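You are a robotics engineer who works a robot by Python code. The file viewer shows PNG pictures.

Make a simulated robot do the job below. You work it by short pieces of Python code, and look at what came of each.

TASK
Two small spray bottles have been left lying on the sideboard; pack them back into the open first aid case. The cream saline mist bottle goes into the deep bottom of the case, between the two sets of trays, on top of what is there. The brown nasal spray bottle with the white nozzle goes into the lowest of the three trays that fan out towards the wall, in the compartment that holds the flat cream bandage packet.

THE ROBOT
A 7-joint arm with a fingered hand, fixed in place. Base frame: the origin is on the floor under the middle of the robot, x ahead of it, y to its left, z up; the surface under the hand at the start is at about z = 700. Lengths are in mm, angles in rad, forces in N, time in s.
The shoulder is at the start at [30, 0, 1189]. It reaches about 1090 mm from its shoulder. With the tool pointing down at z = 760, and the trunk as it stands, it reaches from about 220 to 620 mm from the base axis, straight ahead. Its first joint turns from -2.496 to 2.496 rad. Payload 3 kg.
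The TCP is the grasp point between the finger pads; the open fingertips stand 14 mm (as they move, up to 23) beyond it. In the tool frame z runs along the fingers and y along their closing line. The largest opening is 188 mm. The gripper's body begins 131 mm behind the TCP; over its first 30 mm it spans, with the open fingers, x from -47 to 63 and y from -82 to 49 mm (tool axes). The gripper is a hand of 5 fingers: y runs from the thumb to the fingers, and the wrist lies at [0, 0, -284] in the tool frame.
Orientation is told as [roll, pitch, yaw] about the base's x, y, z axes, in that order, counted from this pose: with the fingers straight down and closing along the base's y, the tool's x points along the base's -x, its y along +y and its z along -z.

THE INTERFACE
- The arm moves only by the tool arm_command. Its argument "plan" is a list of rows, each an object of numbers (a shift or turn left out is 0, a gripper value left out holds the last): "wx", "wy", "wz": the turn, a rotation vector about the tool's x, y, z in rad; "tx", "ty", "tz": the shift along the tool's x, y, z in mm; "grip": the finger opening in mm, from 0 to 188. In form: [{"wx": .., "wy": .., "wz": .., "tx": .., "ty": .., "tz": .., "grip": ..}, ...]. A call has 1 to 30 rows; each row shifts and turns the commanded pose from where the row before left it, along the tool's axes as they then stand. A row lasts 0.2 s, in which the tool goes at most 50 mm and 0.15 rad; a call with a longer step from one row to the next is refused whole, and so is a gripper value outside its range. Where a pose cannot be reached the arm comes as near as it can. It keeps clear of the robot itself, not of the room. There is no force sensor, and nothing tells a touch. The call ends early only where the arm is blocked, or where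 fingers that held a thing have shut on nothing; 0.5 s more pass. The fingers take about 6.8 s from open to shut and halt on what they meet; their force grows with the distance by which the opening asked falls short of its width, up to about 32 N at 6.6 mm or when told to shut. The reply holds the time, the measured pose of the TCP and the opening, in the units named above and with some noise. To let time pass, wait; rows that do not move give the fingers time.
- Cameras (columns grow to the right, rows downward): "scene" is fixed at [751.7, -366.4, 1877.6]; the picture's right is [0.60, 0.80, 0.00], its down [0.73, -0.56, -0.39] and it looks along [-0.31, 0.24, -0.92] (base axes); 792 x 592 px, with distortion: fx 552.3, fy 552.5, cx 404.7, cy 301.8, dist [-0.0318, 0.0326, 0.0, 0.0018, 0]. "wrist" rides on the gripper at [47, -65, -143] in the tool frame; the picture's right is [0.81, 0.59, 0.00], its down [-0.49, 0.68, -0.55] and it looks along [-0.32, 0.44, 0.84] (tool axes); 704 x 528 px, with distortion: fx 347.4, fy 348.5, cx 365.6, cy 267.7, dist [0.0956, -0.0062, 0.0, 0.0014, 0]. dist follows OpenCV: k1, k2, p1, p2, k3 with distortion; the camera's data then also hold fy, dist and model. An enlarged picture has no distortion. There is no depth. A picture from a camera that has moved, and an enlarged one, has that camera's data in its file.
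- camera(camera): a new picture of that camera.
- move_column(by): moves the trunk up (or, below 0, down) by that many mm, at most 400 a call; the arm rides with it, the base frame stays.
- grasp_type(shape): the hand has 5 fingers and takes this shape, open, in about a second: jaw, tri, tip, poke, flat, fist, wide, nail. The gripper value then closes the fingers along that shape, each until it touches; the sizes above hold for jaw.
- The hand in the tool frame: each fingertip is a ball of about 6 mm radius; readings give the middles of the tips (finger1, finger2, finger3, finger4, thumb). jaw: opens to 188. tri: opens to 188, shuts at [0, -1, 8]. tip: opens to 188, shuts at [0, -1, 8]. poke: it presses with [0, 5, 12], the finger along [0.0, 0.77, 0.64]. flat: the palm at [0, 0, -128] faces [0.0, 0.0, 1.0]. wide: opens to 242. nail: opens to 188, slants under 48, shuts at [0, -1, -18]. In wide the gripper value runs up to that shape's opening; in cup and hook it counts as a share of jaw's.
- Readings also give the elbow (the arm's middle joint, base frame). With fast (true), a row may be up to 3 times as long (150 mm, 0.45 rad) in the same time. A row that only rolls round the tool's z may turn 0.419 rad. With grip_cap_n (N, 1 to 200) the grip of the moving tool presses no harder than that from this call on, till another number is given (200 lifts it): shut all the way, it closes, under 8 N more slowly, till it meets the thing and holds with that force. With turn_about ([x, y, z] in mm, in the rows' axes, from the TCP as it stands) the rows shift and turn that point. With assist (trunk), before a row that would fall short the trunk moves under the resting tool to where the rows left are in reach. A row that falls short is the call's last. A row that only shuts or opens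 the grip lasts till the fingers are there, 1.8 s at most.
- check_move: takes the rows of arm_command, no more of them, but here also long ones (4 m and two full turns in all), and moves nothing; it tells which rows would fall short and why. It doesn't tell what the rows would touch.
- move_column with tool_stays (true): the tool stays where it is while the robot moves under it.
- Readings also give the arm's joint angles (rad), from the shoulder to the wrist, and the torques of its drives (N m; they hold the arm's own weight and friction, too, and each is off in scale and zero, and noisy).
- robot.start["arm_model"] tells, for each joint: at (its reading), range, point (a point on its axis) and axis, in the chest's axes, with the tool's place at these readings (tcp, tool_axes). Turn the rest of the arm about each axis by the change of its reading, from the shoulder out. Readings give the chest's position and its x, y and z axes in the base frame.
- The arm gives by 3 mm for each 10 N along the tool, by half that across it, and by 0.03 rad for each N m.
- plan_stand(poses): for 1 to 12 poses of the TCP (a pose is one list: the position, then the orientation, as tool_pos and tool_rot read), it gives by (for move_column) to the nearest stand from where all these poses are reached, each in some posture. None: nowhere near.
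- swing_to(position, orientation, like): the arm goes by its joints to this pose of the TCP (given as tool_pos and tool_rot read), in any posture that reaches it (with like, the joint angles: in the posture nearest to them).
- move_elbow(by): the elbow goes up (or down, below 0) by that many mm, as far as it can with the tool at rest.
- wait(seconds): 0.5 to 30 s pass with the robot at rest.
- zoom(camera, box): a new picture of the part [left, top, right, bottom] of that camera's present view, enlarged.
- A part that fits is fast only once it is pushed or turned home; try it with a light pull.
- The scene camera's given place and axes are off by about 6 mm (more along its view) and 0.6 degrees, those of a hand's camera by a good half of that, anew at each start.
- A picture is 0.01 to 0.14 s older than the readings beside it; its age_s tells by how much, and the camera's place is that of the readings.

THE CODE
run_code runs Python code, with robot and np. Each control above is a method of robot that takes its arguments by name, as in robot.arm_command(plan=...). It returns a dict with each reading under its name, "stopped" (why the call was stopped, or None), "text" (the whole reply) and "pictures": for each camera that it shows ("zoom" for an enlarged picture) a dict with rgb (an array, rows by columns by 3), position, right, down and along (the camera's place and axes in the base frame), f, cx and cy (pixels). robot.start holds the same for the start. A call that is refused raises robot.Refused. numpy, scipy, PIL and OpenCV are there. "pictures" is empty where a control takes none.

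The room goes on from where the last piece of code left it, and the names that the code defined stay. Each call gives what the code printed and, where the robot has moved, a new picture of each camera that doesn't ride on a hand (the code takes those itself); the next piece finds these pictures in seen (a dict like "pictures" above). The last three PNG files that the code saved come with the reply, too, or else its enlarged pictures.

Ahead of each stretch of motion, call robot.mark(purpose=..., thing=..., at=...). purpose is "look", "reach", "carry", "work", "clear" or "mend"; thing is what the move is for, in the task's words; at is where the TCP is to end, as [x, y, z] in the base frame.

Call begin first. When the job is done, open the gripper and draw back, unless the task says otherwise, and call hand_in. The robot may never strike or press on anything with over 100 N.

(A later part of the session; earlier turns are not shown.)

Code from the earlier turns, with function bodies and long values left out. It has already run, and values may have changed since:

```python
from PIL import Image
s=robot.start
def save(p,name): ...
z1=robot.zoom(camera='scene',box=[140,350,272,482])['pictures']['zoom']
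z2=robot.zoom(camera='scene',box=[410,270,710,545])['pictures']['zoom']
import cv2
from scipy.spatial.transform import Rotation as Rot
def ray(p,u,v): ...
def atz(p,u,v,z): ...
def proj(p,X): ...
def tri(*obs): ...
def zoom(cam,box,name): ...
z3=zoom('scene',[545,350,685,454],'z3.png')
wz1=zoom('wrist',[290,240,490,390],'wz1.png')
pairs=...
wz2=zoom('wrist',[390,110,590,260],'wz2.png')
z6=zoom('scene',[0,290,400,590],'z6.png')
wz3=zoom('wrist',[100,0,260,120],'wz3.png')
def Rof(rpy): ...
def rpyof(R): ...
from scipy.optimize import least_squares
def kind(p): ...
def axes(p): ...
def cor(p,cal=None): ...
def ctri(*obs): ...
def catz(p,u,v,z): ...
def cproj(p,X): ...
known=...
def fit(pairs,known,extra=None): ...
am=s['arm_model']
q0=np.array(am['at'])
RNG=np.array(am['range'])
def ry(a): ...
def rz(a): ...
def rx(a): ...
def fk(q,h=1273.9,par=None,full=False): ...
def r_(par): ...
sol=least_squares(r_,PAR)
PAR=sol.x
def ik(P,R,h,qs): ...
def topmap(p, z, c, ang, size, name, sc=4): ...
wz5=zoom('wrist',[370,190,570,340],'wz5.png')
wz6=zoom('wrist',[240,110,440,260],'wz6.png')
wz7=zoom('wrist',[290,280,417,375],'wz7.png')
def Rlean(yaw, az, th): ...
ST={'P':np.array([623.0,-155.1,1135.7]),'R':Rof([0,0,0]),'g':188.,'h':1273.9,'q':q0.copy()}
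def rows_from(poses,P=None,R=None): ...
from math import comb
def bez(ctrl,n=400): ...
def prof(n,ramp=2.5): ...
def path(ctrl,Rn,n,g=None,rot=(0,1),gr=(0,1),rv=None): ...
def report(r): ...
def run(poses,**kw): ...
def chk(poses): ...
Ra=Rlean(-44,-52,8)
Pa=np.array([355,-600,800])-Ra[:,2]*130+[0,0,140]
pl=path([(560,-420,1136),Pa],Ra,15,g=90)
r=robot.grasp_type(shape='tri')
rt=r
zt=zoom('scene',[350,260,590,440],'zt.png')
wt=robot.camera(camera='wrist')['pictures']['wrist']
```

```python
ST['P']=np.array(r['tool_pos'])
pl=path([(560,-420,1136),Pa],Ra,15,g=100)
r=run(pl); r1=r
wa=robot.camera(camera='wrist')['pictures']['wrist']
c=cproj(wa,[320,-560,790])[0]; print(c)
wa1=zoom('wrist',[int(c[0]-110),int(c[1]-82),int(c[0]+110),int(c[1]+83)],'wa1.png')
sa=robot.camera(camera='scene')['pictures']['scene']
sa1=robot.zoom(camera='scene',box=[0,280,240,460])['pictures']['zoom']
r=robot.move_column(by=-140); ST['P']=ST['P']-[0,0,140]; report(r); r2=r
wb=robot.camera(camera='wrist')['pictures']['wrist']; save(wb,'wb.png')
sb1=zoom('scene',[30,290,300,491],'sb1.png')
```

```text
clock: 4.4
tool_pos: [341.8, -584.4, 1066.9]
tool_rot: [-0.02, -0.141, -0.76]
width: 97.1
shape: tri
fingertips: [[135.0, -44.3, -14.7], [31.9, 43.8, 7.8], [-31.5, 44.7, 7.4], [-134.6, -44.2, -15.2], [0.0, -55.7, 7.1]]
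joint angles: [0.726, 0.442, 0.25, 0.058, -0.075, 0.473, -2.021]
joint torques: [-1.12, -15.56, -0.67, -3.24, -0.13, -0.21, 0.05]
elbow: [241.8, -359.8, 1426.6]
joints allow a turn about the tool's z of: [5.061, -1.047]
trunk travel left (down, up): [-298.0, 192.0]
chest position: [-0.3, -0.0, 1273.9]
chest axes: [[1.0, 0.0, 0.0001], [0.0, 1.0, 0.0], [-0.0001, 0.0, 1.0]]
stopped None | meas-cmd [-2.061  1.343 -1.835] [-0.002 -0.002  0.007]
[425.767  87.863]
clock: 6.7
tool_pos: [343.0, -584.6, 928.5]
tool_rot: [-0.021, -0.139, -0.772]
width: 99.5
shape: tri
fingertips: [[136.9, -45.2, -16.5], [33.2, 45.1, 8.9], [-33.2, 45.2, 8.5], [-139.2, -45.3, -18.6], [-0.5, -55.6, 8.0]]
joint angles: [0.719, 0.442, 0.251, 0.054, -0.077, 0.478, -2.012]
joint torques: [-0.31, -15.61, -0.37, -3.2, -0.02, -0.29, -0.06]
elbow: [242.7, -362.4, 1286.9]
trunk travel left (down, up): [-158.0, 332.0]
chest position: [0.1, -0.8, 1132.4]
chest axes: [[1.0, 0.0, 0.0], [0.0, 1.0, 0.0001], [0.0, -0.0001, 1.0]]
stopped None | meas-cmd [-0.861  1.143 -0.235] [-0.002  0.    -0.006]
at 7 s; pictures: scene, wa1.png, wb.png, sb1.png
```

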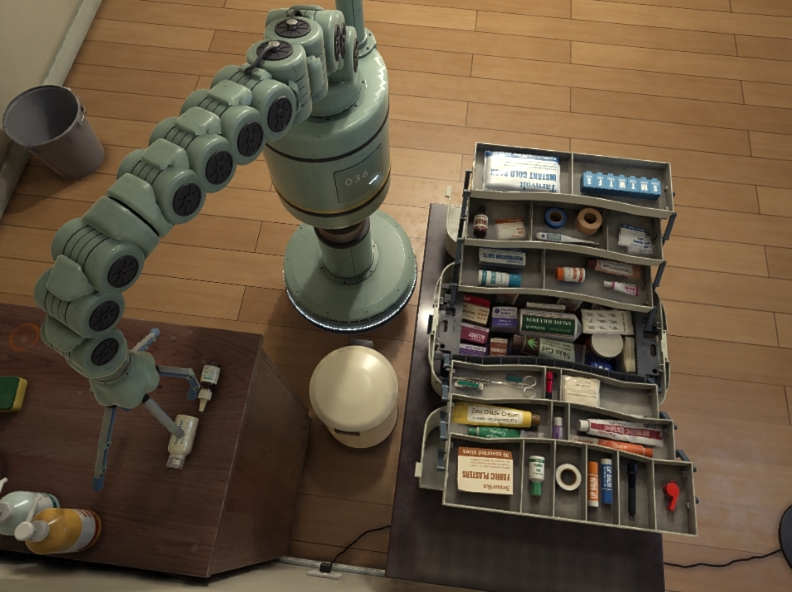

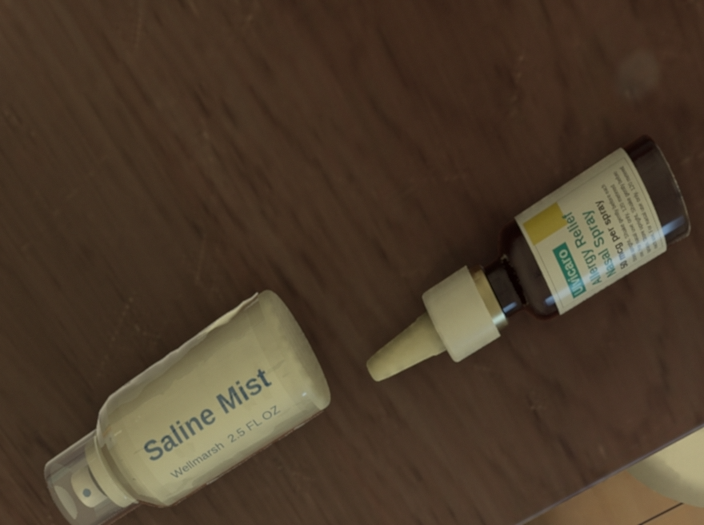

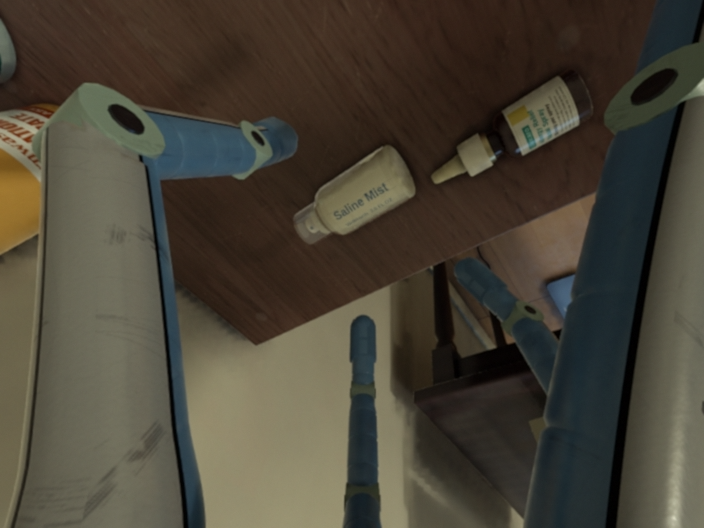

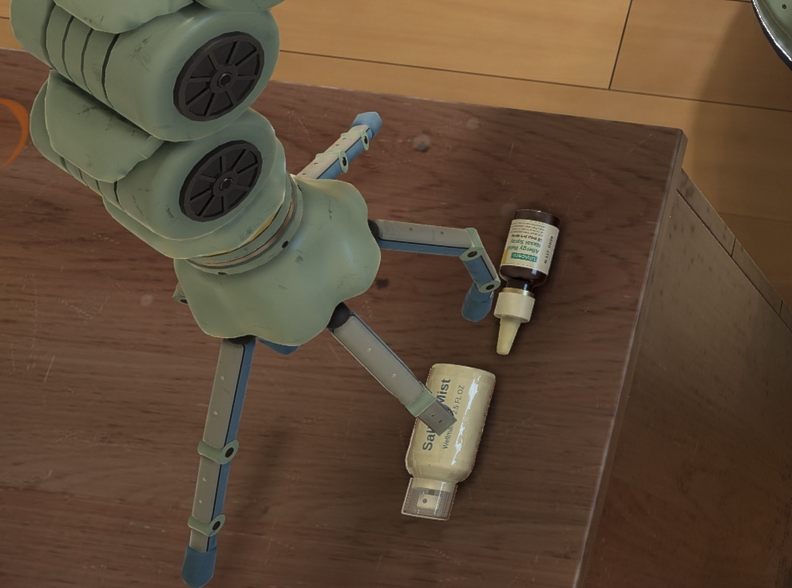

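```python
wb1=zoom('wrist',[270,125,450,260],'wb1.png')
wb2=zoom('wrist',[420,55,610,198],'wb2.png')
zc=zoom('scene',[450,270,600,381],'zc.png')
zc2=robot.zoom(camera='scene',box=[420,250,690,450])['pictures']['zoom']
print(wb1['position'],wb['position'],wb2['position'],wb1['along'],wb['along'])
```

```text
[ 251.2 -582.4 1065.7] [ 251.2 -582.4 1065.7] [ 251.2 -582.4 1065.7] [ 0.607  0.003 -0.795] [ 0.607  0.003 -0.795]
at 7 s; pictures: wb1.png, wb2.png, zc.png
```

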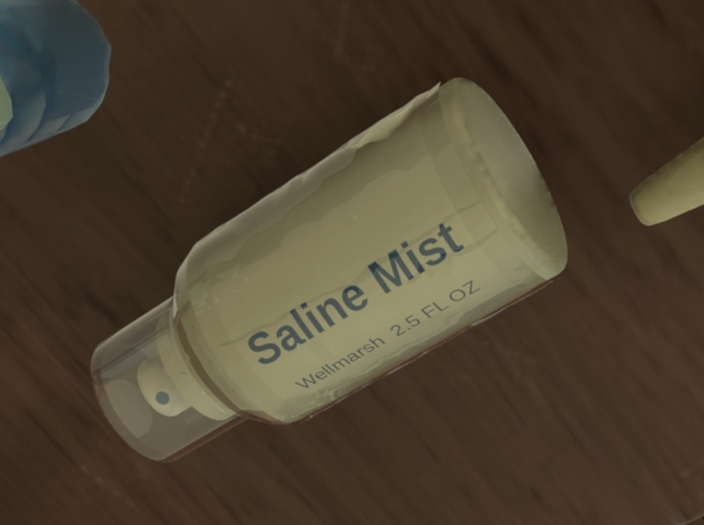

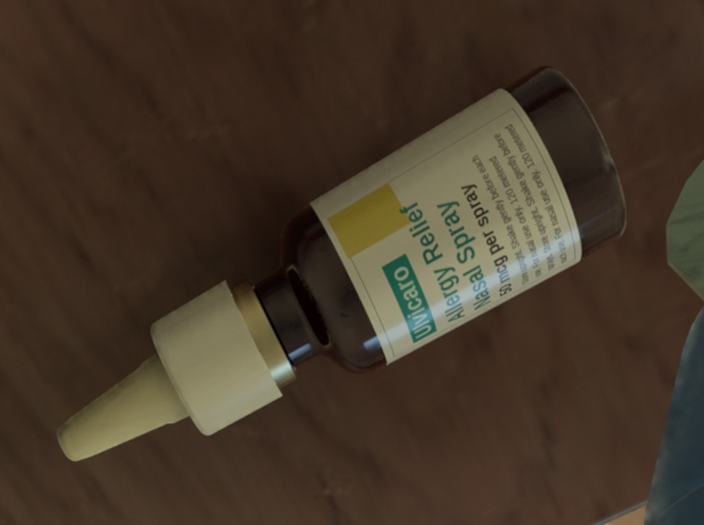

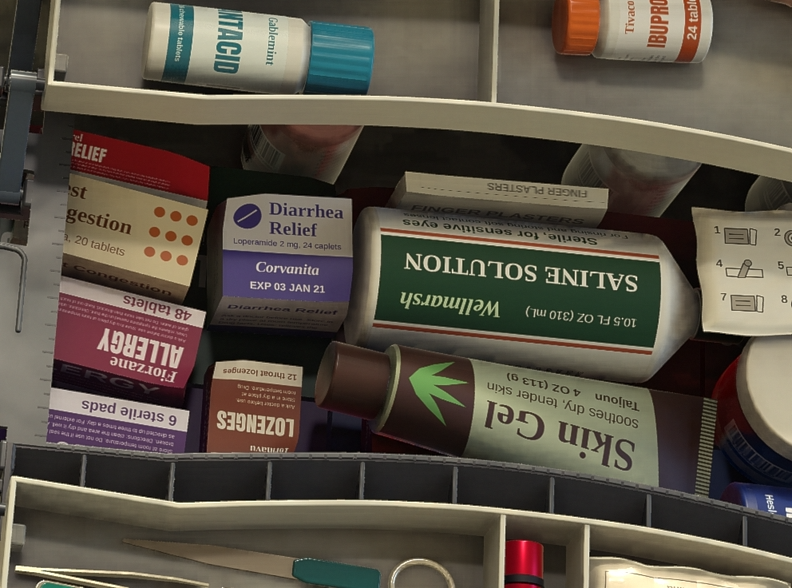

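```python
pairs.pop('traycorner'); pairs.pop('peg'); pairs.pop('jar')
pairs.update({
'dot':((z1,256,497),(wa1,87,493),(wb1,162,398)),
'noz':((z1,374,271),(wa1,372,371),(wb2,65,446)),
'ulv1':((z1,427,135),(wb2,414,343),(wa1,573,297)),
'ulv2':((z1,386,127),(wb2,383,267),(wa1,553,249)),
'sbcorner':((z6,411,561),(wb,257,344)),
'stain':((z1,383,53),(wa1,638,72),(wb,570,55)),
'dr1':((zc,224,196),(wz2,398,305)),'dr2':((zc,352,199),(wz2,371,418)),'dr3':((zc,350,303),(wz2,274,405)),'dr4':((zc,221,297),(wz2,300,293)),
'lz1':((zc,216,361),(wz2,239,272)),'lz2':((zc,303,366),(wz2,222,351)),
'al':((zc,206,313),(wz2,290,272)),'cg1':((zc,208,210),(wz2,391,291)),'cg2':((zc,191,286),(wz2,316,265)),'cgd':((zc,172,234),(wz2,373,254)),
'eye':((zc,189,410),(wz2,194,245)),
'fp1':((zc,406,172),(wz5,449,192)),'fp2':((zc,608,188),(wz5,411,343)),'fp3':((zc,607,210),(wz5,391,338)),'fp4':((zc,405,192),(wz5,432,188)),
'ss1':((zc,381,234),(wz5,393,167)),'ss2':((zc,659,265),(wz5,330,362)),'ss3':((zc,654,343),(wz5,254,365)),'ss4':((zc,372,319),(wz5,317,149)),
'leaf':((zc,408,378),(wz5,254,181)),'crimp':((zc,718,400),(wz5,207,371)),
'tc_left':((zc,11,477),(wz6,632,95)),
'div2':((zc,502,513),(wz5,107,280)),'div3':((zc,586,522),(wz5,94,340)),
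'fardiv':((zc,494,103),(wz5,494,318)),
'tube':((z3,579,373),(wz7,243,400)),
'floorcorner':((z3,597,222),(wz7,405,427)),
'rimcorner':((z3,634,196),(wz7,418,502)),
'pegc':((z3,587,241),(wz7,378,430)),
})
pf={k:v for k,v in pairs.items() if k not in('floorcorner','rimcorner','pegc','sbcorner')}
def tipsof(r): return np.array(r['tool_pos'])+np.array(r['fingertips'])@Rof(r['tool_rot']).T
t2=tipsof(r2); tt=tipsof(rt)
print(cproj(sb1,t2),cproj(wb,t2),cproj(zt,tt))
fit(pf,known)
C0=np.array([800,85,0.]); EU=np.array([np.cos(np.radians(48)),np.sin(np.radians(48)),0]); EV=np.array([EU[1],-EU[0],0])
def uvz(X): X=np.array(X); return np.stack([(X-C0)@EU,(X-C0)@EV,X[...,2]],-1)
def xyz(u,v,z): return C0+u*EU+v*EV+[0,0,z]
for k,v in pairs.items():
    X,e=ctri(*v); print(k,X,e,uvz(X).round(0))
print(cproj(sb1,t2),cproj(wb,t2),cproj(zt,tt))
```

```text
[[368.522 125.411]
 [471.481 312.422]
 [436.701 419.056]
 [193.228 576.265]
 [287.975 345.327]] [[ 764.552 -203.513]
 [ 466.352  266.125]
 [ 362.405  322.909]
 [  64.891  347.051]
 [ 283.639  140.885]] [[102.948 107.819]
 [430.516  98.957]
 [606.754 295.341]
 [525.464 615.525]
 [195.119 445.845]]
[ 1.468  2.117 -2.186 -8.51   7.182  8.539] [-0.281 -1.958  0.561 -6.486  6.152  5.323] 69.28659995218575
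wd1 [646.3 181.1 827. ] [0.5, 0.5] [ -31. -179.  827.]
wd2 [712.8 262.1 824. ] [0.7, 0.7] [  73. -183.  824.]
wd3 [750.4 227.2 825.3] [0.5, 0.5] [  72. -132.  825.]
wd4 [685.2 147.5 827.3] [0.1, 0.1] [ -30. -127.  827.]
pk1 [773.7  82.7 874. ] [0.0, 0.0] [-19. -18. 874.]
div [714.9  35.3 886.3] [0.3, 0.3] [-94. -30. 886.]
ring1 [694.6 -17.9 863.7] [0.0, 0.0] [-147.   -9.  864.]
ring2 [710.1 -33.5 862.6] [0.1, 0.1] [-148.   12.  863.]
div_mid [769.2 -16.6 937.2] [0.6, 0.6] [-96.  45. 937.]
farcorner [735.9 262.  887.4] [0.6, 0.6] [  89. -166.  887.]
skingel_end [706.  146.9 797. ] [0.0, 0.0] [ -17. -111.  797.]
S of saline [653.4 143.4 823.8] [0.7, 0.7] [ -55. -148.  824.]
N of solution [597.2  77.4 832.4] [0.4, 0.4] [-141. -146.  832.]
oint_end [922.6  65.9 916.5] [0.1, 0.1] [ 68. 104. 916.]
dot [ 404.  -629.3  828.1] [0.0, 0.1, 0.1] [-796.  184.  828.]
noz [ 347.7 -545.2  818.7] [0.2, 0.2, 0.2] [-771.   86.  819.]
ulv1 [ 313.  -494.7  828.8] [0.3, 0.4, 0.5] [-757.   26.  829.]
ulv2 [ 301.2 -506.5  834. ] [0.2, 0.2, 0.4] [-773.   25.  834.]
sbcorner [ 603.  -687.9  797.3] [1.1, 1.1] [-706.  371.  797.]
stain [ 261.4 -493.9  814.1] [0.8, 4.7, 4.2] [-791.  -13.  814.]
dr1 [530.   41.7 820.4] [1.3, 1.3] [-213. -172.  820.]
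dr2 [560.3  82.3 817.8] [0.4, 0.4] [-162. -176.  818.]
dr3 [591.   54.4 814.3] [0.5, 0.5] [-163. -135.  814.]
dr4 [559.8  13.8 820. ] [0.1, 0.1] [-214. -131.  820.]
lz1 [575.    2.  799.3] [0.2, 0.2] [-212. -112.  799.]
lz2 [597.2  27.5 800.4] [0.3, 0.3] [-178. -112.  800.]
al [558.9   9.1 808.6] [0.3, 0.3] [-218. -128.  809.]
cg1 [530.9  31.6 824.9] [0.5, 0.5] [-220. -164.  825.]
cg2 [549.5   7.3 820.1] [0.3, 0.3] [-225. -134.  820.]
cgd [530.2  13.3 826.1] [0.7, 0.7] [-234. -153.  826.]
eye [584.2 -20.8 803.7] [0.1, 0.1] [-223.  -90.  804.]
fp1 [566.6 103.3 825.5] [0.8, 0.8] [-143. -186.  826.]
fp2 [617.2 162.6 827.8] [2.9, 2.9] [ -65. -188.  828.]
fp3 [623.5 157.3 824.6] [2.7, 2.7] [ -64. -180.  825.]
fp4 [571.9  98.3 823.5] [0.4, 0.4] [-143. -178.  824.]
ss1 [580.4  76.5 828.2] [0.9, 0.9] [-153. -158.  828.]
ss2 [652.8 159.9 817.6] [1.4, 1.4] [ -43. -160.  818.]
ss3 [677.2 125.1 837.9] [0.2, 0.2] [ -52. -118.  838.]
ss4 [603.   52.4 823.6] [0.2, 0.2] [-156. -125.  824.]
leaf [630.4  42.5 836. ] [0.1, 0.1] [-145.  -98.  836.]
crimp [706.8 146.5 798.2] [0.4, 0.4] [ -17. -110.  798.]
tc_left [ 578.6 -114.5  892.8] [0.8, 0.8] [-296.  -31.  893.]
div2 [692.6  17.5 883.2] [1.5, 1.5] [-122.  -35.  883.]
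div3 [713.1  39.3 882.2] [1.7, 1.7] [-92. -34. 882.]
fardiv [577.5 119.4 890.3] [0.5, 0.5] [-123. -188.  890.]
tube [876.6 109.  862. ] [0.5, 0.5] [ 69.  41. 862.]
floorcorner [846.6 153.1 857.2] [1.2, 1.2] [ 82. -11. 857.]
rimcorner [845.1 156.  884.8] [0.1, 0.1] [ 83. -14. 885.]
pegc [848.1 141.  866.4] [1.1, 1.1] [ 74.  -2. 866.]
[[371.001 125.147]
 [473.209 311.716]
 [438.389 417.846]
 [195.705 573.787]
 [290.28  344.059]] [[ 762.446 -202.292]
 [ 466.071  266.394]
 [ 362.615  323.655]
 [  64.983  350.928]
 [ 282.583  143.112]] [[103.976 109.909]
 [429.767 101.907]
 [604.604 297.674]
 [523.087 615.76 ]
 [194.907 446.377]]
at 7 s; pictures: none, as the robot has not moved
```

```python
for k in ('stain','fp2','fp3','ss2','ss3','div2','div3','dr1'): pf.pop(k)
fit(pf,known)
def cyl(obs,x0):
    def r(x):
        c=xyz(x[0],x0[5],x[1]); a=EV+EU*x[2]+np.array([0,0,x[3]]); a/=np.linalg.norm(a); out=[]
        for p,u,v in obs:
            o,d=ray(cor(p),u,v); n=np.cross(a,d); n/=np.linalg.norm(n); out.append(abs((o-c)@n)-x[4])
        return out+[x[3]*30]
    so=least_squares(r,x0[:5]); print('u,z,du,dz,rad',so.x,'at v',x0[5],np.round(so.fun,1)); return so.x
cs=cyl([(z1,264,300),(z1,229,430),(z1,362,318),(z1,331,447),(wb1,432,88),(wb1,195,247),(wb1,550,283),(wb1,305,419),(wa1,256,294),(wa1,108,399),(wa1,323,412),(wa1,175,505)],[-790,821,0,0,22,140])
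cn=cyl([(z1,390,72),(z1,372,138),(z1,460,82),(z1,444,150),(wb2,497,89),(wb2,312,203),(wb2,582,259),(wb2,389,364),(wa1,621,149),(wa1,515,216),(wa1,666,251),(wa1,560,314)],[-768,817,0,0,17,15])
def along(p,u,v,x,v0):
    c=xyz(x[0],v0,x[1]); a=EV+EU*x[2]; a/=np.linalg.norm(a); o,d=ray(cor(p),u,v)
    t=np.linalg.lstsq(np.stack([a,-d],1),o-c,rcond=None)[0][0]; return round(v0+t,1)
print('saline bottom',along(wb1,455,78,cs,140),along(wb1,562,272,cs,140),'shoulder',along(wb1,192,250,cs,140),along(wb1,300,421,cs,140),'cap end',along(wb1,95,352,cs,140),along(wb1,163,461,cs,140))
print('nasal bottom',along(wb2,547,67,cn,15),along(wb2,624,232,cn,15),'shoulder',along(wb2,305,210,cn,15),along(wb2,378,369,cn,15),'neck',along(wb2,290,267,cn,15),'collar',along(wb2,225,281,cn,15),along(wb2,152,327,cn,15),'tip',along(wb2,64,447,cn,15))
for k in ('dot','noz','sbcorner','pk1','div','div_mid','floorcorner','rimcorner','pegc','tube'): X,e=ctri(*pairs[k]); print(k,uvz(X).round(1),e)
def rect(p,z,c,size,sc):
    W,H=int(size[0]*sc),int(size[1]*sc)
    uu,vv=np.meshgrid((np.arange(W)-W/2)/sc+c[0],(np.arange(H)-H/2)/sc+c[1])
    X=C0+uu.reshape(-1,1)*EU+vv.reshape(-1,1)*EV+[0,0,z]
    q=cor(p); Y=X-q['position']; x=(Y@q['right'])/(Y@q['along']); y=(Y@q['down'])/(Y@q['along'])
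    if 'dist' in q:
        k1,k2,p1,p2,k3=q['dist']; r2=x*x+y*y; f=1+k1*r2+k2*r2*r2
        x,y=x*f+2*p1*x*y+p2*(r2+2*x*x), y*f+p1*(r2+2*y*y)+2*p2*x*y
    return cv2.remap(np.asarray(p['rgb']).astype(np.uint8),(x*q['f']+q['cx']).reshape(H,W).astype(np.float32),(y*q.get('fy',q['f'])+q['cy']).reshape(H,W).astype(np.float32),cv2.INTER_LINEAR)
def ncc(a,b,sg):
    a=a.astype(np.float32).mean(2); b=b.astype(np.float32).mean(2); G=lambda x: cv2.GaussianBlur(x,(0,0),sg)
    ma,mb=G(a),G(b); return (G(a*b)-ma*mb)/np.sqrt((G(a*a)-ma*ma+6)*(G(b*b)-mb*mb+6))
def sweep(A,Bs,c,size,zs,sc=2.5,sg=6):
    S=np.array([np.max([ncc(rect(A,z,c,size,sc),rect(B,z,c,size,sc),sg) for B in Bs],0) for z in zs]); return zs[S.argmax(0)],S.max(0)
zs=np.arange(780,860,1.); c=(-130,-130); size=(280,170); sc=3.4
Z,S=sweep(zc,[wz5,wz2],c,size,zs,sc,8)
im=rect(zc,820,c,size,sc).copy()
for j in range(17,im.shape[0],34):
    for i in range(17,im.shape[1],34):
        w=S[j-12:j+12,i-12:i+12]; k=np.unravel_index(w.argmax(),w.shape)
        if w.max()>.78:
            t=str(int(Z[j-12:j+12,i-12:i+12][k])); cv2.putText(im,t,(i-13,j+4),0,.4,(0,0,0),3); cv2.putText(im,t,(i-13,j+4),0,.4,(0,255,255),1)
for t in range(-260,1,20): cv2.putText(im,str(t),(int((t-c[0]+size[0]/2)*sc)-12,10),0,.4,(255,255,0),1)
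for t in range(-200,-50,20): cv2.putText(im,str(t),(0,int((t-c[1]+size[1]/2)*sc)+4),0,.4,(255,255,0),1)
Image.fromarray(im).save('hm.png')
zz=np.arange(785,815,1.)
sc_=[]
for z in zz:
    a=rect(z1,z,(-835,60),(50,90),2).astype(float).mean(2); b=rect(wa1,z,(-835,60),(50,90),2).astype(float).mean(2)
    a-=cv2.GaussianBlur(a,(0,0),6); b-=cv2.GaussianBlur(b,(0,0),6); sc_.append(np.corrcoef(a.ravel(),b.ravel())[0,1])
print('table',zz[np.argmax(sc_)],max(sc_))
```

```text
[ 0.737  1.227 -2.583 -9.67   8.138 10.077] [-0.195 -1.126  0.644 -2.871  6.041  3.003] 12.518787749539559
u,z,du,dz,rad [-793.655  821.782   -0.045   -0.015   20.483] at v 140 [-0.  -0.  -0.2  0.4 -0.4 -0.5  0.5  0.   0.5  0.5 -0.2 -0.5 -0.4]
u,z,du,dz,rad [-767.556  818.635   -0.051   -0.005   15.417] at v 15 [-0.3 -0.2 -0.4  0.3 -0.2 -0.5  0.4  0.6  0.2  0.9 -0.2 -0.6 -0.2]
saline bottom 99.9 100.3 shoulder 162.2 161.9 cap end 194.2 194.8
nasal bottom -8.9 -9.0 shoulder 31.1 31.8 neck 37.1 collar 47.5 61.9 tip 86.0
dot [-796.2  183.4  828.2] [0.0, 0.3, 0.3]
noz [-771.3   85.4  818.4] [0.3, 0.6, 0.5]
sbcorner [-706.6  370.6  797.1] [0.6, 0.6]
pk1 [-17.6 -18.3 870.1] [0.2, 0.2]
div [-92.6 -30.3 882.7] [0.1, 0.1]
div_mid [-95.2  45.2 934.9] [0.4, 0.4]
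floorcorner [ 84.2 -11.2 852.7] [0.8, 0.8]
rimcorner [ 85.3 -14.4 880.7] [0.3, 0.3]
pegc [ 76.1  -2.  862.2] [0.8, 0.8]
tube [ 71.1  40.9 858. ] [0.2, 0.2]
table 802.0 0.16714923966987433
at 7 s; pictures: hm.png
```

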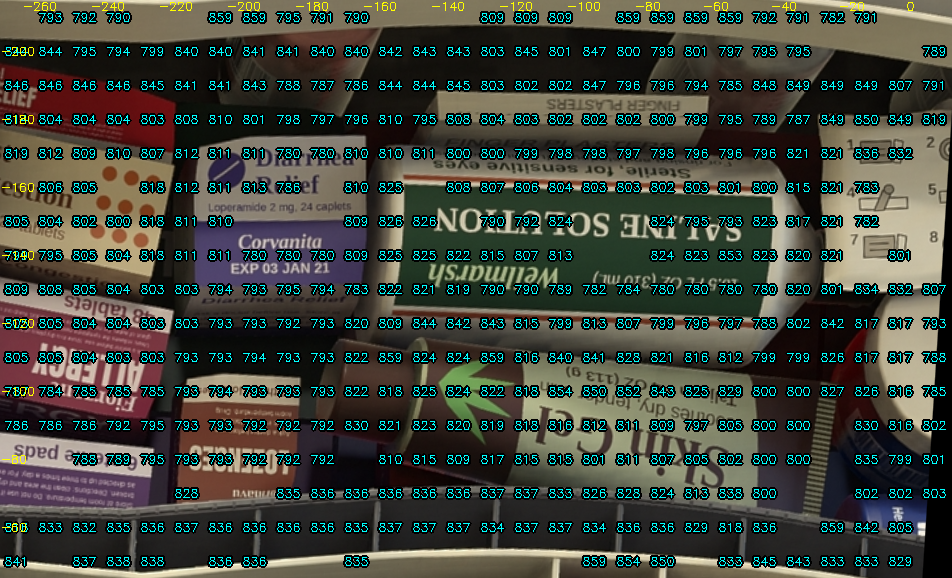

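```python
def inplane(p,u,v,r,ang,off):
    R=Rof(r['tool_rot']); P=np.array(r['tool_pos']); o,d=ray(cor(p),u,v); o=R.T@(o-P); d=R.T@d
    a=np.radians(ang); e=np.array([np.cos(a),np.sin(a),0]); n=np.array([np.sin(a),-np.cos(a),0]); off=off*np.sign(o@n)
    X=o+d*(off-o@n)/(d@n); return np.array([X@e,X[2]]).round(1)
for off in (6,7,8):
    print('off',off)
    print(' f2 distal',inplane(sb1,487,287,r2,54,off),inplane(wb,529,310,r2,54,off),'thumb distal',inplane(wb,257,137,r2,-90,off))
    print(' f2 knuckle',inplane(sb1,470,255,r2,54,off),'thumb knuckle',inplane(wb,127,119,r2,-90,off))
    print(' open thumb knuckle',inplane(wt,126,117,rt,-90,off),'distal',inplane(wz3,277,123,rt,-90,off))
    print(' idle knuckle',inplane(wb,654,87,r2,-18,off),inplane(sb1,229,452,r2,198,off),'distal',inplane(sb1,218,524,r2,198,off))
```

```text
off 6
 f2 distal [ 72.7 -26.4] [ 73.  -25.7] thumb distal [ 63.8 -29. ]
 f2 knuckle [ 76.2 -71.5] thumb knuckle [ 79.5 -73.7]
 open thumb knuckle [ 80.  -70.7] distal [ 96.3 -25.6]
 idle knuckle [ 86.1 -78.3] [ 88.7 -79.3] distal [120.3 -43.7]
off 7
 f2 distal [ 73.  -28.3] [ 71.6 -27.3] thumb distal [ 63.9 -31.7]
 f2 knuckle [ 76.4 -73.4] thumb knuckle [ 79.2 -75.4]
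 open thumb knuckle [ 79.7 -72.3] distal [ 95.6 -28.3]
 idle knuckle [ 85.6 -79.8] [ 88.7 -81.1] distal [120.3 -45.5]
off 8
 f2 distal [ 73.2 -30.3] [ 70.2 -29. ] thumb distal [ 63.9 -34.4]
 f2 knuckle [ 76.7 -75.2] thumb knuckle [ 78.9 -77. ]
 open thumb knuckle [ 79.4 -74. ] distal [ 94.9 -31. ]
 idle knuckle [ 85.2 -81.3] [ 88.8 -82.9] distal [120.4 -47.3]
at 7 s; pictures: none, as the robot has not moved
```

```python
Bs=xyz(-793.5,136,821.8)
Rg=Rlean(-44.6,-47,8)
Pg=Bs-Rg[:,2]*11+Rg[:,1]*2.8
print(Bs,Pg)
pl=path([Pg-Rg[:,2]*45,Pg],Rg,8,g=68,rot=(0,.6),gr=(0,.9))
chk(pl)
robot.mark(purpose='reach',thing='cream saline mist bottle',at=Pg.round(1).tolist())
r=run(pl); r3=r
wc=robot.camera(camera='wrist')['pictures']['wrist']; save(wc,'wc.png')
sc1=zoom('scene',[90,340,260,490],'sc1.png')
print(uvz(tipsof(r)))
```

```text
[ 370.113 -595.687  821.8  ] [ 371.035 -592.575  832.677]
rows 8 max step 16.9762008554506 0.004673404465663399
every row is in reach
fingertips at the last pose, as now bent (base frame): [[240.0, -526.0, 830.0], [379.0, -537.0, 819.0], [426.0, -583.0, 828.0], [435.0, -718.0, 870.0], [331.0, -632.0, 825.0]]
clock: 8.7
tool_pos: [370.0, -591.8, 831.7]
tool_rot: [-0.01, -0.142, -0.778]
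width: 68.0
shape: tri
fingertips: [[138.1, -45.5, -18.1], [23.7, 31.9, 8.8], [-24.4, 32.3, 8.0], [-134.6, -43.4, -15.6], [-0.2, -39.4, 6.7]]
joint angles: [0.756, 0.539, 0.211, 0.0, 0.066, 0.464, -1.976]
joint torques: [-1.06, -16.1, 1.41, -2.99, -0.1, -0.21, -0.1]
elbow: [262.9, -370.7, 1199.7]
joints allow a turn about the tool's z of: [4.887, -1.222]
trunk travel left (down, up): [-158.0, 332.0]
chest position: [0.1, -0.7, 1132.3]
chest axes: [[1.0, 0.0, 0.0], [0.0, 1.0, 0.0], [0.0, 0.0, 1.0]]
stopped None | meas-cmd [-1.035  0.775 -0.977] [-0.005  0.001 -0.001]
[[-829.695   -7.917  830.523]
 [-757.912  112.597  819.319]
 [-759.639  160.07   826.914]
 [-839.772  262.216  866.621]
 [-830.161  132.631  825.486]]
at 9 s; pictures: scene, wc.png, sc1.png
```

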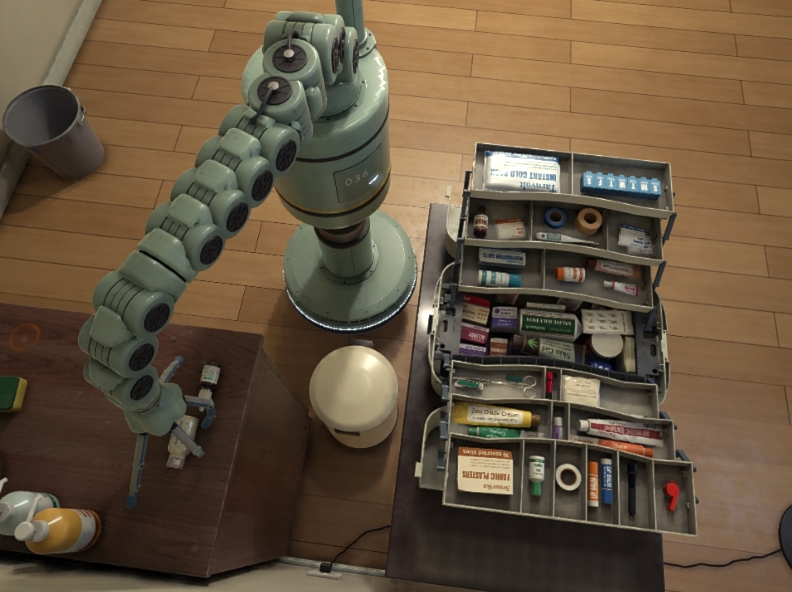

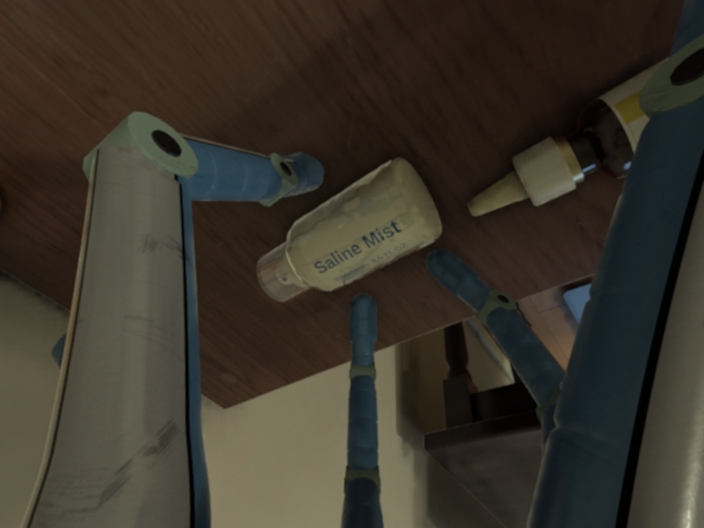

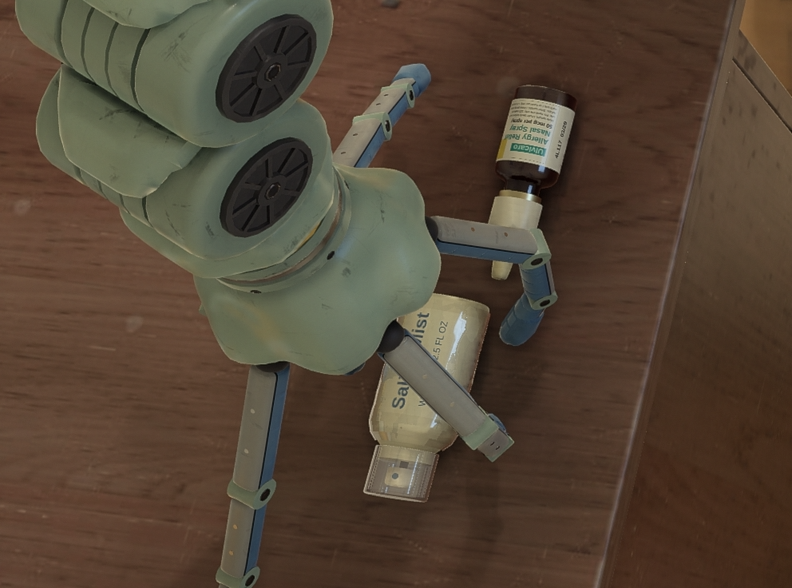

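```python
wc1=zoom('wrist',[240,140,480,320],'wc1.png')
r=robot.arm_command(plan=[{'grip':20}],grip_cap_n=12); ST['g']=20; report(r); r4=r
wd=robot.camera(camera='wrist')['pictures']['wrist']; save(wd,'wd.png')
sd1=zoom('scene',[90,340,260,490],'sd1.png')
print(uvz(tipsof(r)))
```

```text
clock: 10.3
tool_pos: [370.1, -591.5, 831.6]
tool_rot: [-0.01, -0.142, -0.778]
width: 40.9
shape: tri
fingertips: [[116.5, -38.1, -2.5], [14.3, 20.3, 6.5], [-13.7, 18.4, 6.5], [-115.9, -37.0, -1.0], [-0.6, -25.8, 6.9]]
joint angles: [0.756, 0.539, 0.211, 0.0, 0.066, 0.464, -1.976]
joint torques: [-0.71, -16.55, 1.33, -2.88, -0.07, -0.39, 0.0]
elbow: [262.9, -370.7, 1199.7]
joints allow a turn about the tool's z of: [4.887, -1.222]
trunk travel left (down, up): [-158.0, 332.0]
chest position: [0.1, -0.7, 1132.3]
chest axes: [[1.0, 0.0, 0.0], [0.0, 1.0, 0.0], [0.0, 0.0, 1.0]]
stopped None | meas-cmd [-0.935  1.075 -1.077] [-0.005  0.001 -0.001]
[[-823.229   15.859  817.964]
 [-769.59   120.904  822.941]
 [-772.733  148.506  826.922]
 [-832.496  245.95   849.359]
 [-816.307  133.559  825.11 ]]
at 10 s; pictures: scene, wc1.png, wd.png, sd1.png
```

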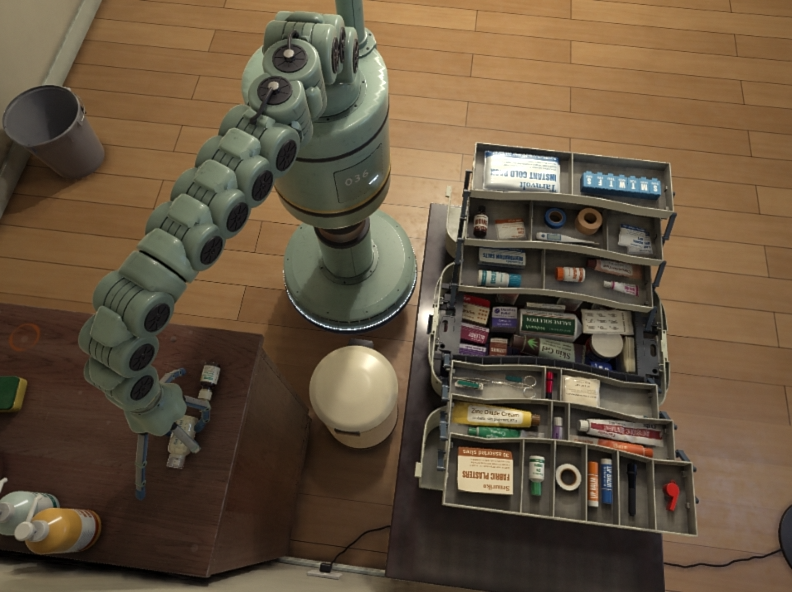

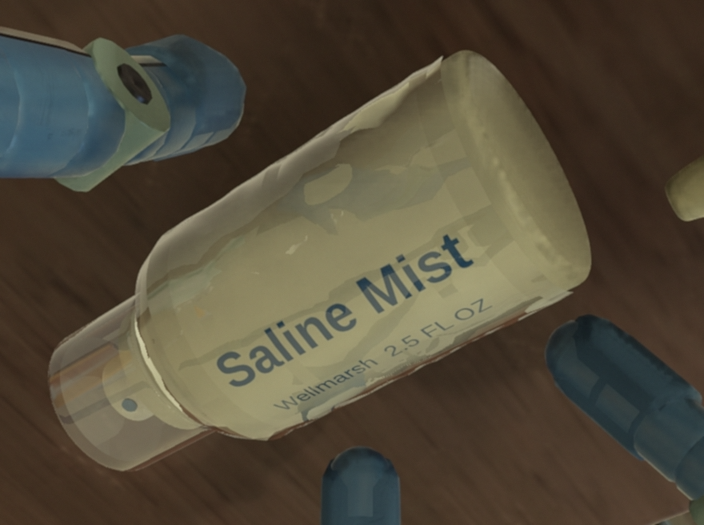

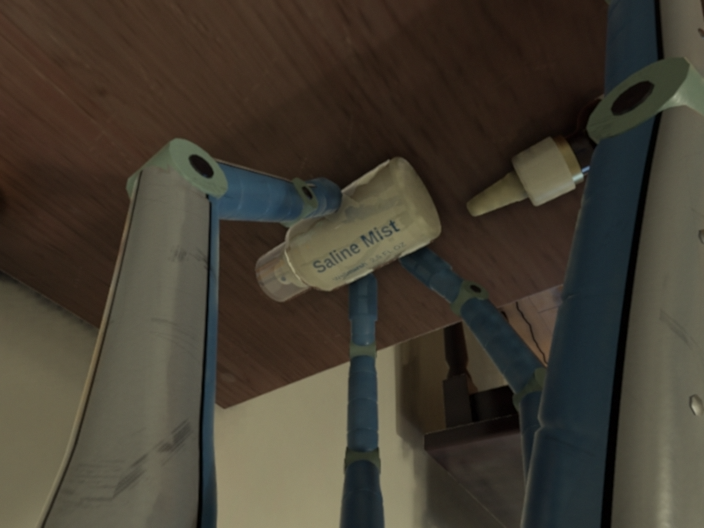

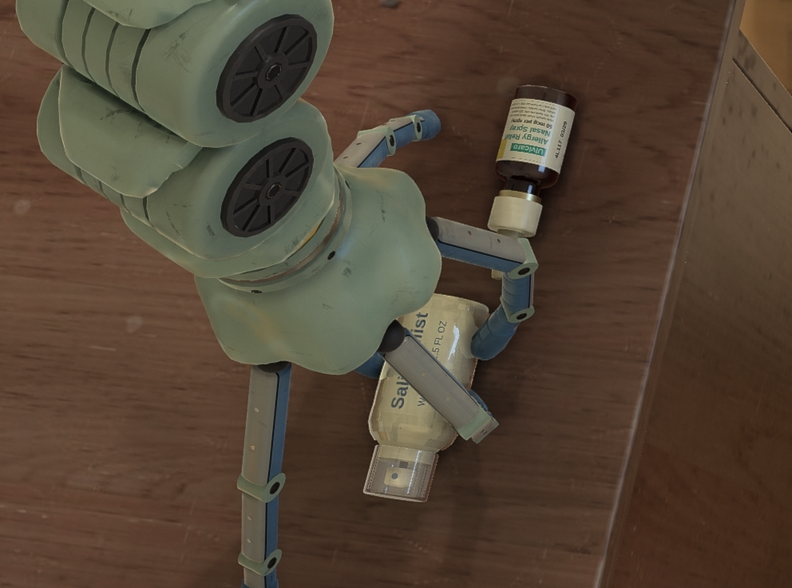

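```python
print(cproj(wc1,tipsof(r3))); print(cproj(sc1,tipsof(r3))); print(cproj(sd1,tipsof(r4))); print(cproj(wd,tipsof(r4)))
off=6.3
print('w68 f2 knuckle',inplane(sc1,538,261,r3,54,off),'distal',inplane(sc1,546,303,r3,54,off),inplane(wc,504,299,r3,54,off),'thumb',inplane(wc,167,143,r3,-90,off),inplane(wc,285,168,r3,-90,off))
print('w68 tip',inplane(wc1,590,357,r3,54,0),inplane(sc1,513,331,r3,54,0),inplane(wc1,195,93,r3,-90,0))
print('grip f2 knuckle',inplane(sd1,526,270,r4,54,off),'distal',inplane(sd1,521,317,r4,54,off),inplane(wd,475,289,r4,54,off),'thumb',inplane(wd,201,165,r4,-90,off),inplane(wd,307,192,r4,-90,off))
print('grip idle',inplane(wd,632,97,r4,-18,off),inplane(sd1,275,488,r4,198,off),inplane(sd1,271,562,r4,198,off))
X,e=ctri((z1,256,497),(wb1,162,398),(wc1,129,405)); print('dot',uvz(X),e)
X,e=ctri((z1,374,271),(wb2,65,446),(wc,471,209)); print('noz',uvz(X),e)
X,e=ctri((z6,411,561),(wb,257,344),(wc,226,408)); print('corner',uvz(X),e)
X,e=ctri((wb1,413,238),(wc1,408,256),(z1,280,329)); print('i dot',uvz(X),e)
cs2=cyl([(z1,264,300),(z1,229,430),(z1,362,318),(z1,331,447),(wb1,432,88),(wb1,195,247),(wb1,550,283),(wb1,305,419),(wc1,430,63),(wc1,165,237),(wc1,570,294),(wc1,275,437)],[-790,821,0,0,22,140])
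wd1=zoom('wrist',[240,140,480,320],'wd1.png')
```

```text
[[1389.139 -846.816]
 [ 576.103  340.53 ]
 [ 353.316  473.487]
 [-437.387  580.393]
 [ 196.309   96.605]]
[[415.742  81.163]
 [512.671 334.617]
 [482.795 431.585]
 [223.387 642.161]
 [352.283 363.12 ]]
[[426.86  134.055]
 [482.88  348.743]
 [461.079 404.89 ]
 [266.044 606.929]
 [380.355 367.29 ]]
[[617.797 -64.413]
 [408.815 253.199]
 [361.165 277.988]
 [133.632 312.256]
 [326.48  198.402]]
w68 f2 knuckle [ 72.3 -69. ] distal [ 63.1 -22.7] [ 62.2 -23.2] thumb [ 72.5 -68.9] [ 50.7 -27.1]
w68 tip [41.8  5.1] [41.1  4.1] [39.9  6.7]
grip f2 knuckle [ 65.3 -65.9] distal [ 49.9 -20.9] [ 49.2 -21.5] thumb [ 66.2 -65.6] [ 40.2 -26.1]
grip idle [ 83.4 -77.8] [ 79.9 -73. ] [105.3 -34.9]
dot [-795.997  183.31   828.3  ] [0.2, 0.1, 0.2]
noz [-771.193   85.621  818.4  ] [0.5, 0.3, 0.6]
corner [-706.679  370.534  798.   ] [1.0, 0.7, 0.8]
i dot [-797.157  116.266  840.6  ] [0.5, 0.6, 0.3]
u,z,du,dz,rad [-793.461  821.957   -0.044   -0.016   20.37 ] at v 140 [ 0.2  0.2 -0.2  0.4 -0.1 -0.2  0.4 -0.1  0.1 -0.2 -0.1 -0.4 -0.5]
at 10 s; pictures: wd1.png
```

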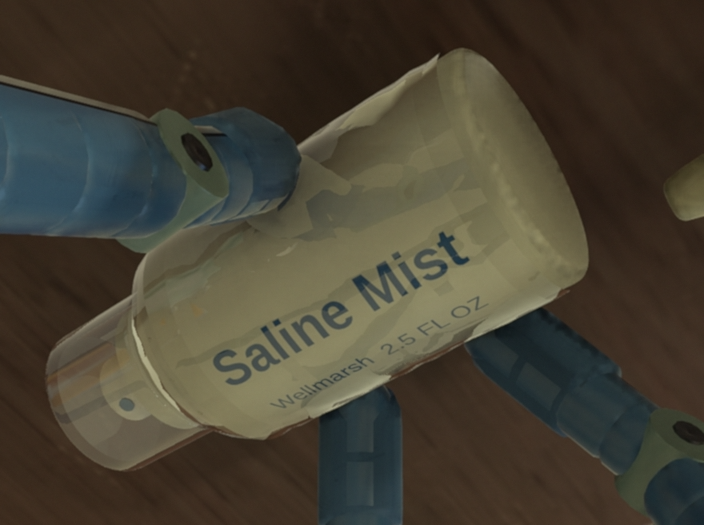

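```python
Rm=Rof(r4['tool_rot']); Pm=np.array(r4['tool_pos'])
bs_t=Rm.T@(xyz(-793.5,136,821)-Pm); ax_t=Rm.T@((EV-0.044*EU)/np.linalg.norm(EV-0.044*EU)); print(bs_t,ax_t)
Rh=Rlean(37,0,0)
Pplace=xyz(-88,-105,831)-Rh@bs_t
robot.mark(purpose='carry',thing='cream saline mist bottle',at=Pplace.round(1).tolist())
pl=path([ST['P']-ST['R'][:,2]*50],ST['R'],4)
r=run(pl)
we1=zoom('wrist',[240,140,480,320],'we1.png')
a=np.asarray(wd1['rgb'],np.float32).mean(2)[230:400,200:480]; b=np.asarray(we1['rgb'],np.float32).mean(2)
m=cv2.matchTemplate(b,a,cv2.TM_CCOEFF_NORMED); k=np.unravel_index(m.argmax(),m.shape); print('shift',k[0]-230,k[1]-200,m.max())
if abs(k[0]-230)<10 and abs(k[1]-200)<10 and r['width']>36:
    Ph=Pplace+[0,0,105]
    pl=path([ST['P']+[-10,30,130],xyz(-480,-70,1040),xyz(-170,-105,1010),Ph],Rh,21,rot=(.03,.9))
    chk(pl)
    if 'every row is in reach' in robot.check_move(plan=rows_from(pl))['text']:
        r=run(pl); r5=r
        wf=robot.camera(camera='wrist')['pictures']['wrist']; save(wf,'wf.png')
        sf1=zoom('scene',[420,250,690,450],'sf1.png')
```

```text
[-1.418 -2.865 10.94 ] [-0.99   0.002  0.142]
clock: 11.6
tool_pos: [366.0, -585.9, 881.2]
tool_rot: [-0.01, -0.142, -0.778]
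width: 39.8
shape: tri
fingertips: [[102.8, -33.0, 4.8], [14.6, 20.2, 7.7], [-13.7, 18.4, 6.5], [-102.2, -33.0, 5.7], [-0.6, -25.8, 6.9]]
joint angles: [0.731, 0.489, 0.229, 0.03, 0.002, 0.469, -1.983]
joint torques: [-0.97, -17.02, 0.07, -3.77, 0.03, -0.6, -0.08]
elbow: [259.1, -367.6, 1240.6]
joints allow a turn about the tool's z of: [4.887, -1.222]
trunk travel left (down, up): [-158.0, 332.0]
chest position: [0.1, -0.7, 1132.3]
chest axes: [[1.0, 0.0, 0.0], [0.0, 1.0, 0.0], [0.0, 0.0, 1.0]]
stopped None | meas-cmd [-0.29   1.585 -0.99 ] [-0.005  0.001 -0.001]
shift 0 -1 0.90505534
rows 21 max step 42.257198225491464 0.08686445228986045
every row is in reach
fingertips at the last pose, as now bent (base frame): [[597.0, 4.0, 940.0], [636.0, 100.0, 938.0], [659.0, 116.0, 938.0], [761.0, 128.0, 940.0], [675.0, 72.0, 938.0]]
clock: 16.4
tool_pos: [659.1, 92.7, 945.2]
tool_rot: [0.0, 0.003, 0.645]
width: 40.2
shape: tri
fingertips: [[102.8, -33.0, 4.8], [14.6, 20.2, 7.7], [-13.7, 18.4, 6.5], [-102.2, -33.0, 5.7], [-0.6, -25.8, 6.9]]
joint angles: [-0.08, 0.461, -0.045, 0.009, 0.016, 0.574, -2.047]
joint torques: [-0.38, -17.26, 1.21, -5.11, -0.08, -0.26, 0.01]
elbow: [460.8, 59.4, 1287.9]
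joints allow a turn about the tool's z of: [5.061, -1.047]
trunk travel left (down, up): [-158.0, 332.0]
chest position: [0.0, -0.7, 1132.3]
chest axes: [[1.0, 0.0, 0.0001], [0.0, 1.0, 0.0001], [-0.0001, -0.0001, 1.0]]
stopped None | meas-cmd [-1.13   1.404 -1.74 ] [-0.002  0.002 -0.001]
at 16 s; pictures: scene, we1.png, wf.png, sf1.png
```

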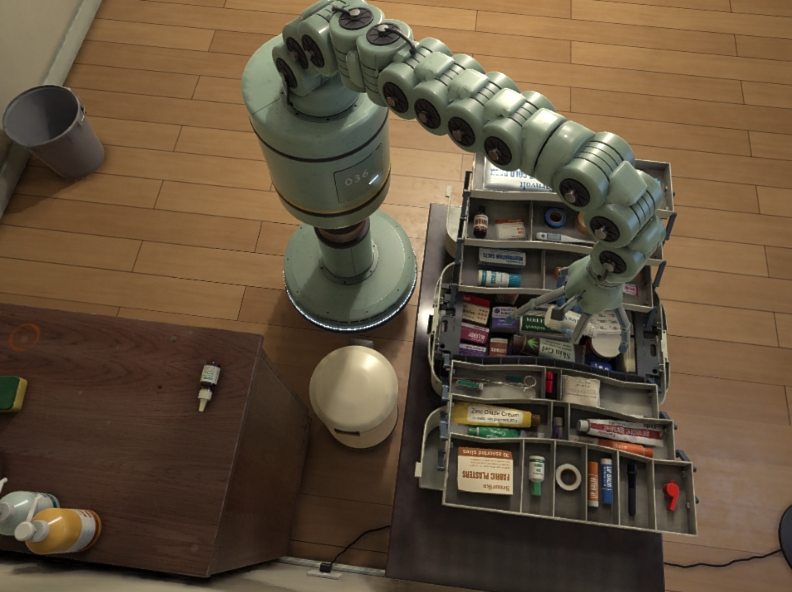

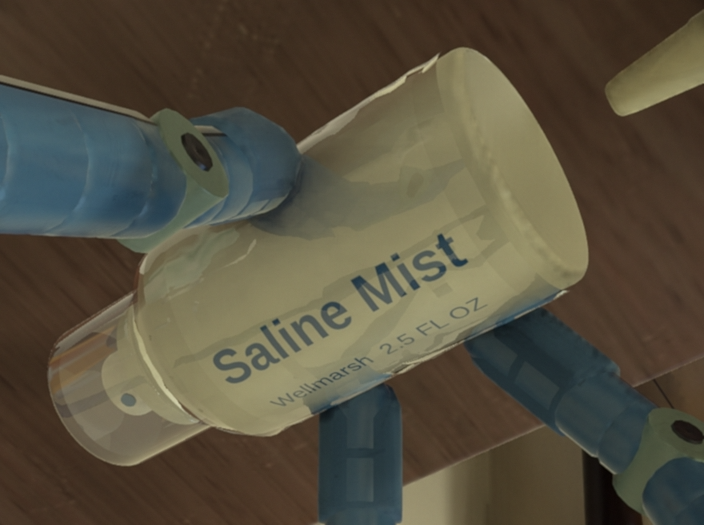

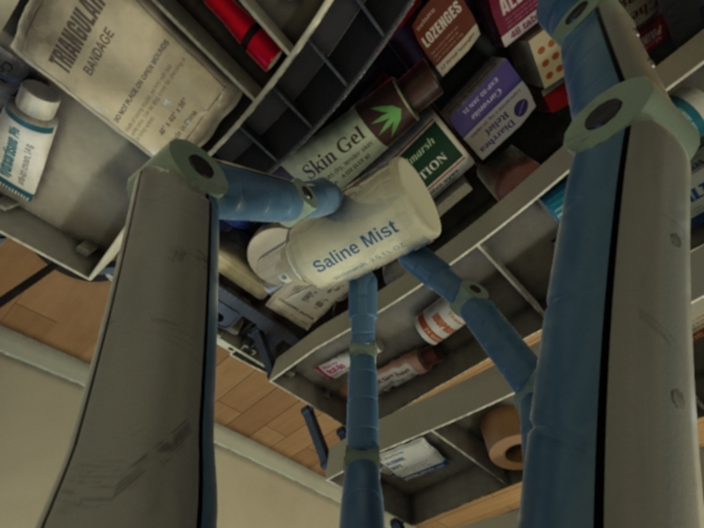

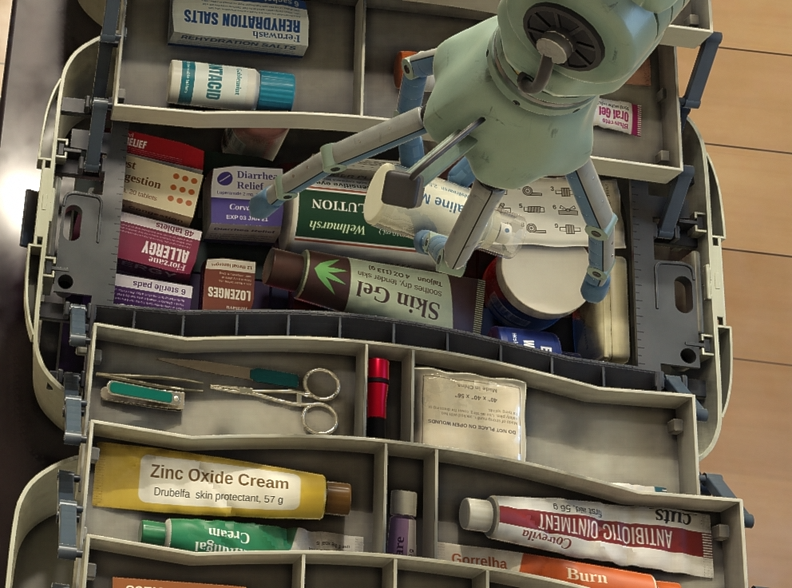

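```python
wf1=zoom('wrist',[270,20,530,215],'wf1.png')
wf2=zoom('wrist',[0,0,300,225],'wf2.png')
wf3=zoom('wrist',[0,130,220,295],'wf3.png')
```

```text
at 16 s; pictures: wf1.png, wf2.png, wf3.png
```

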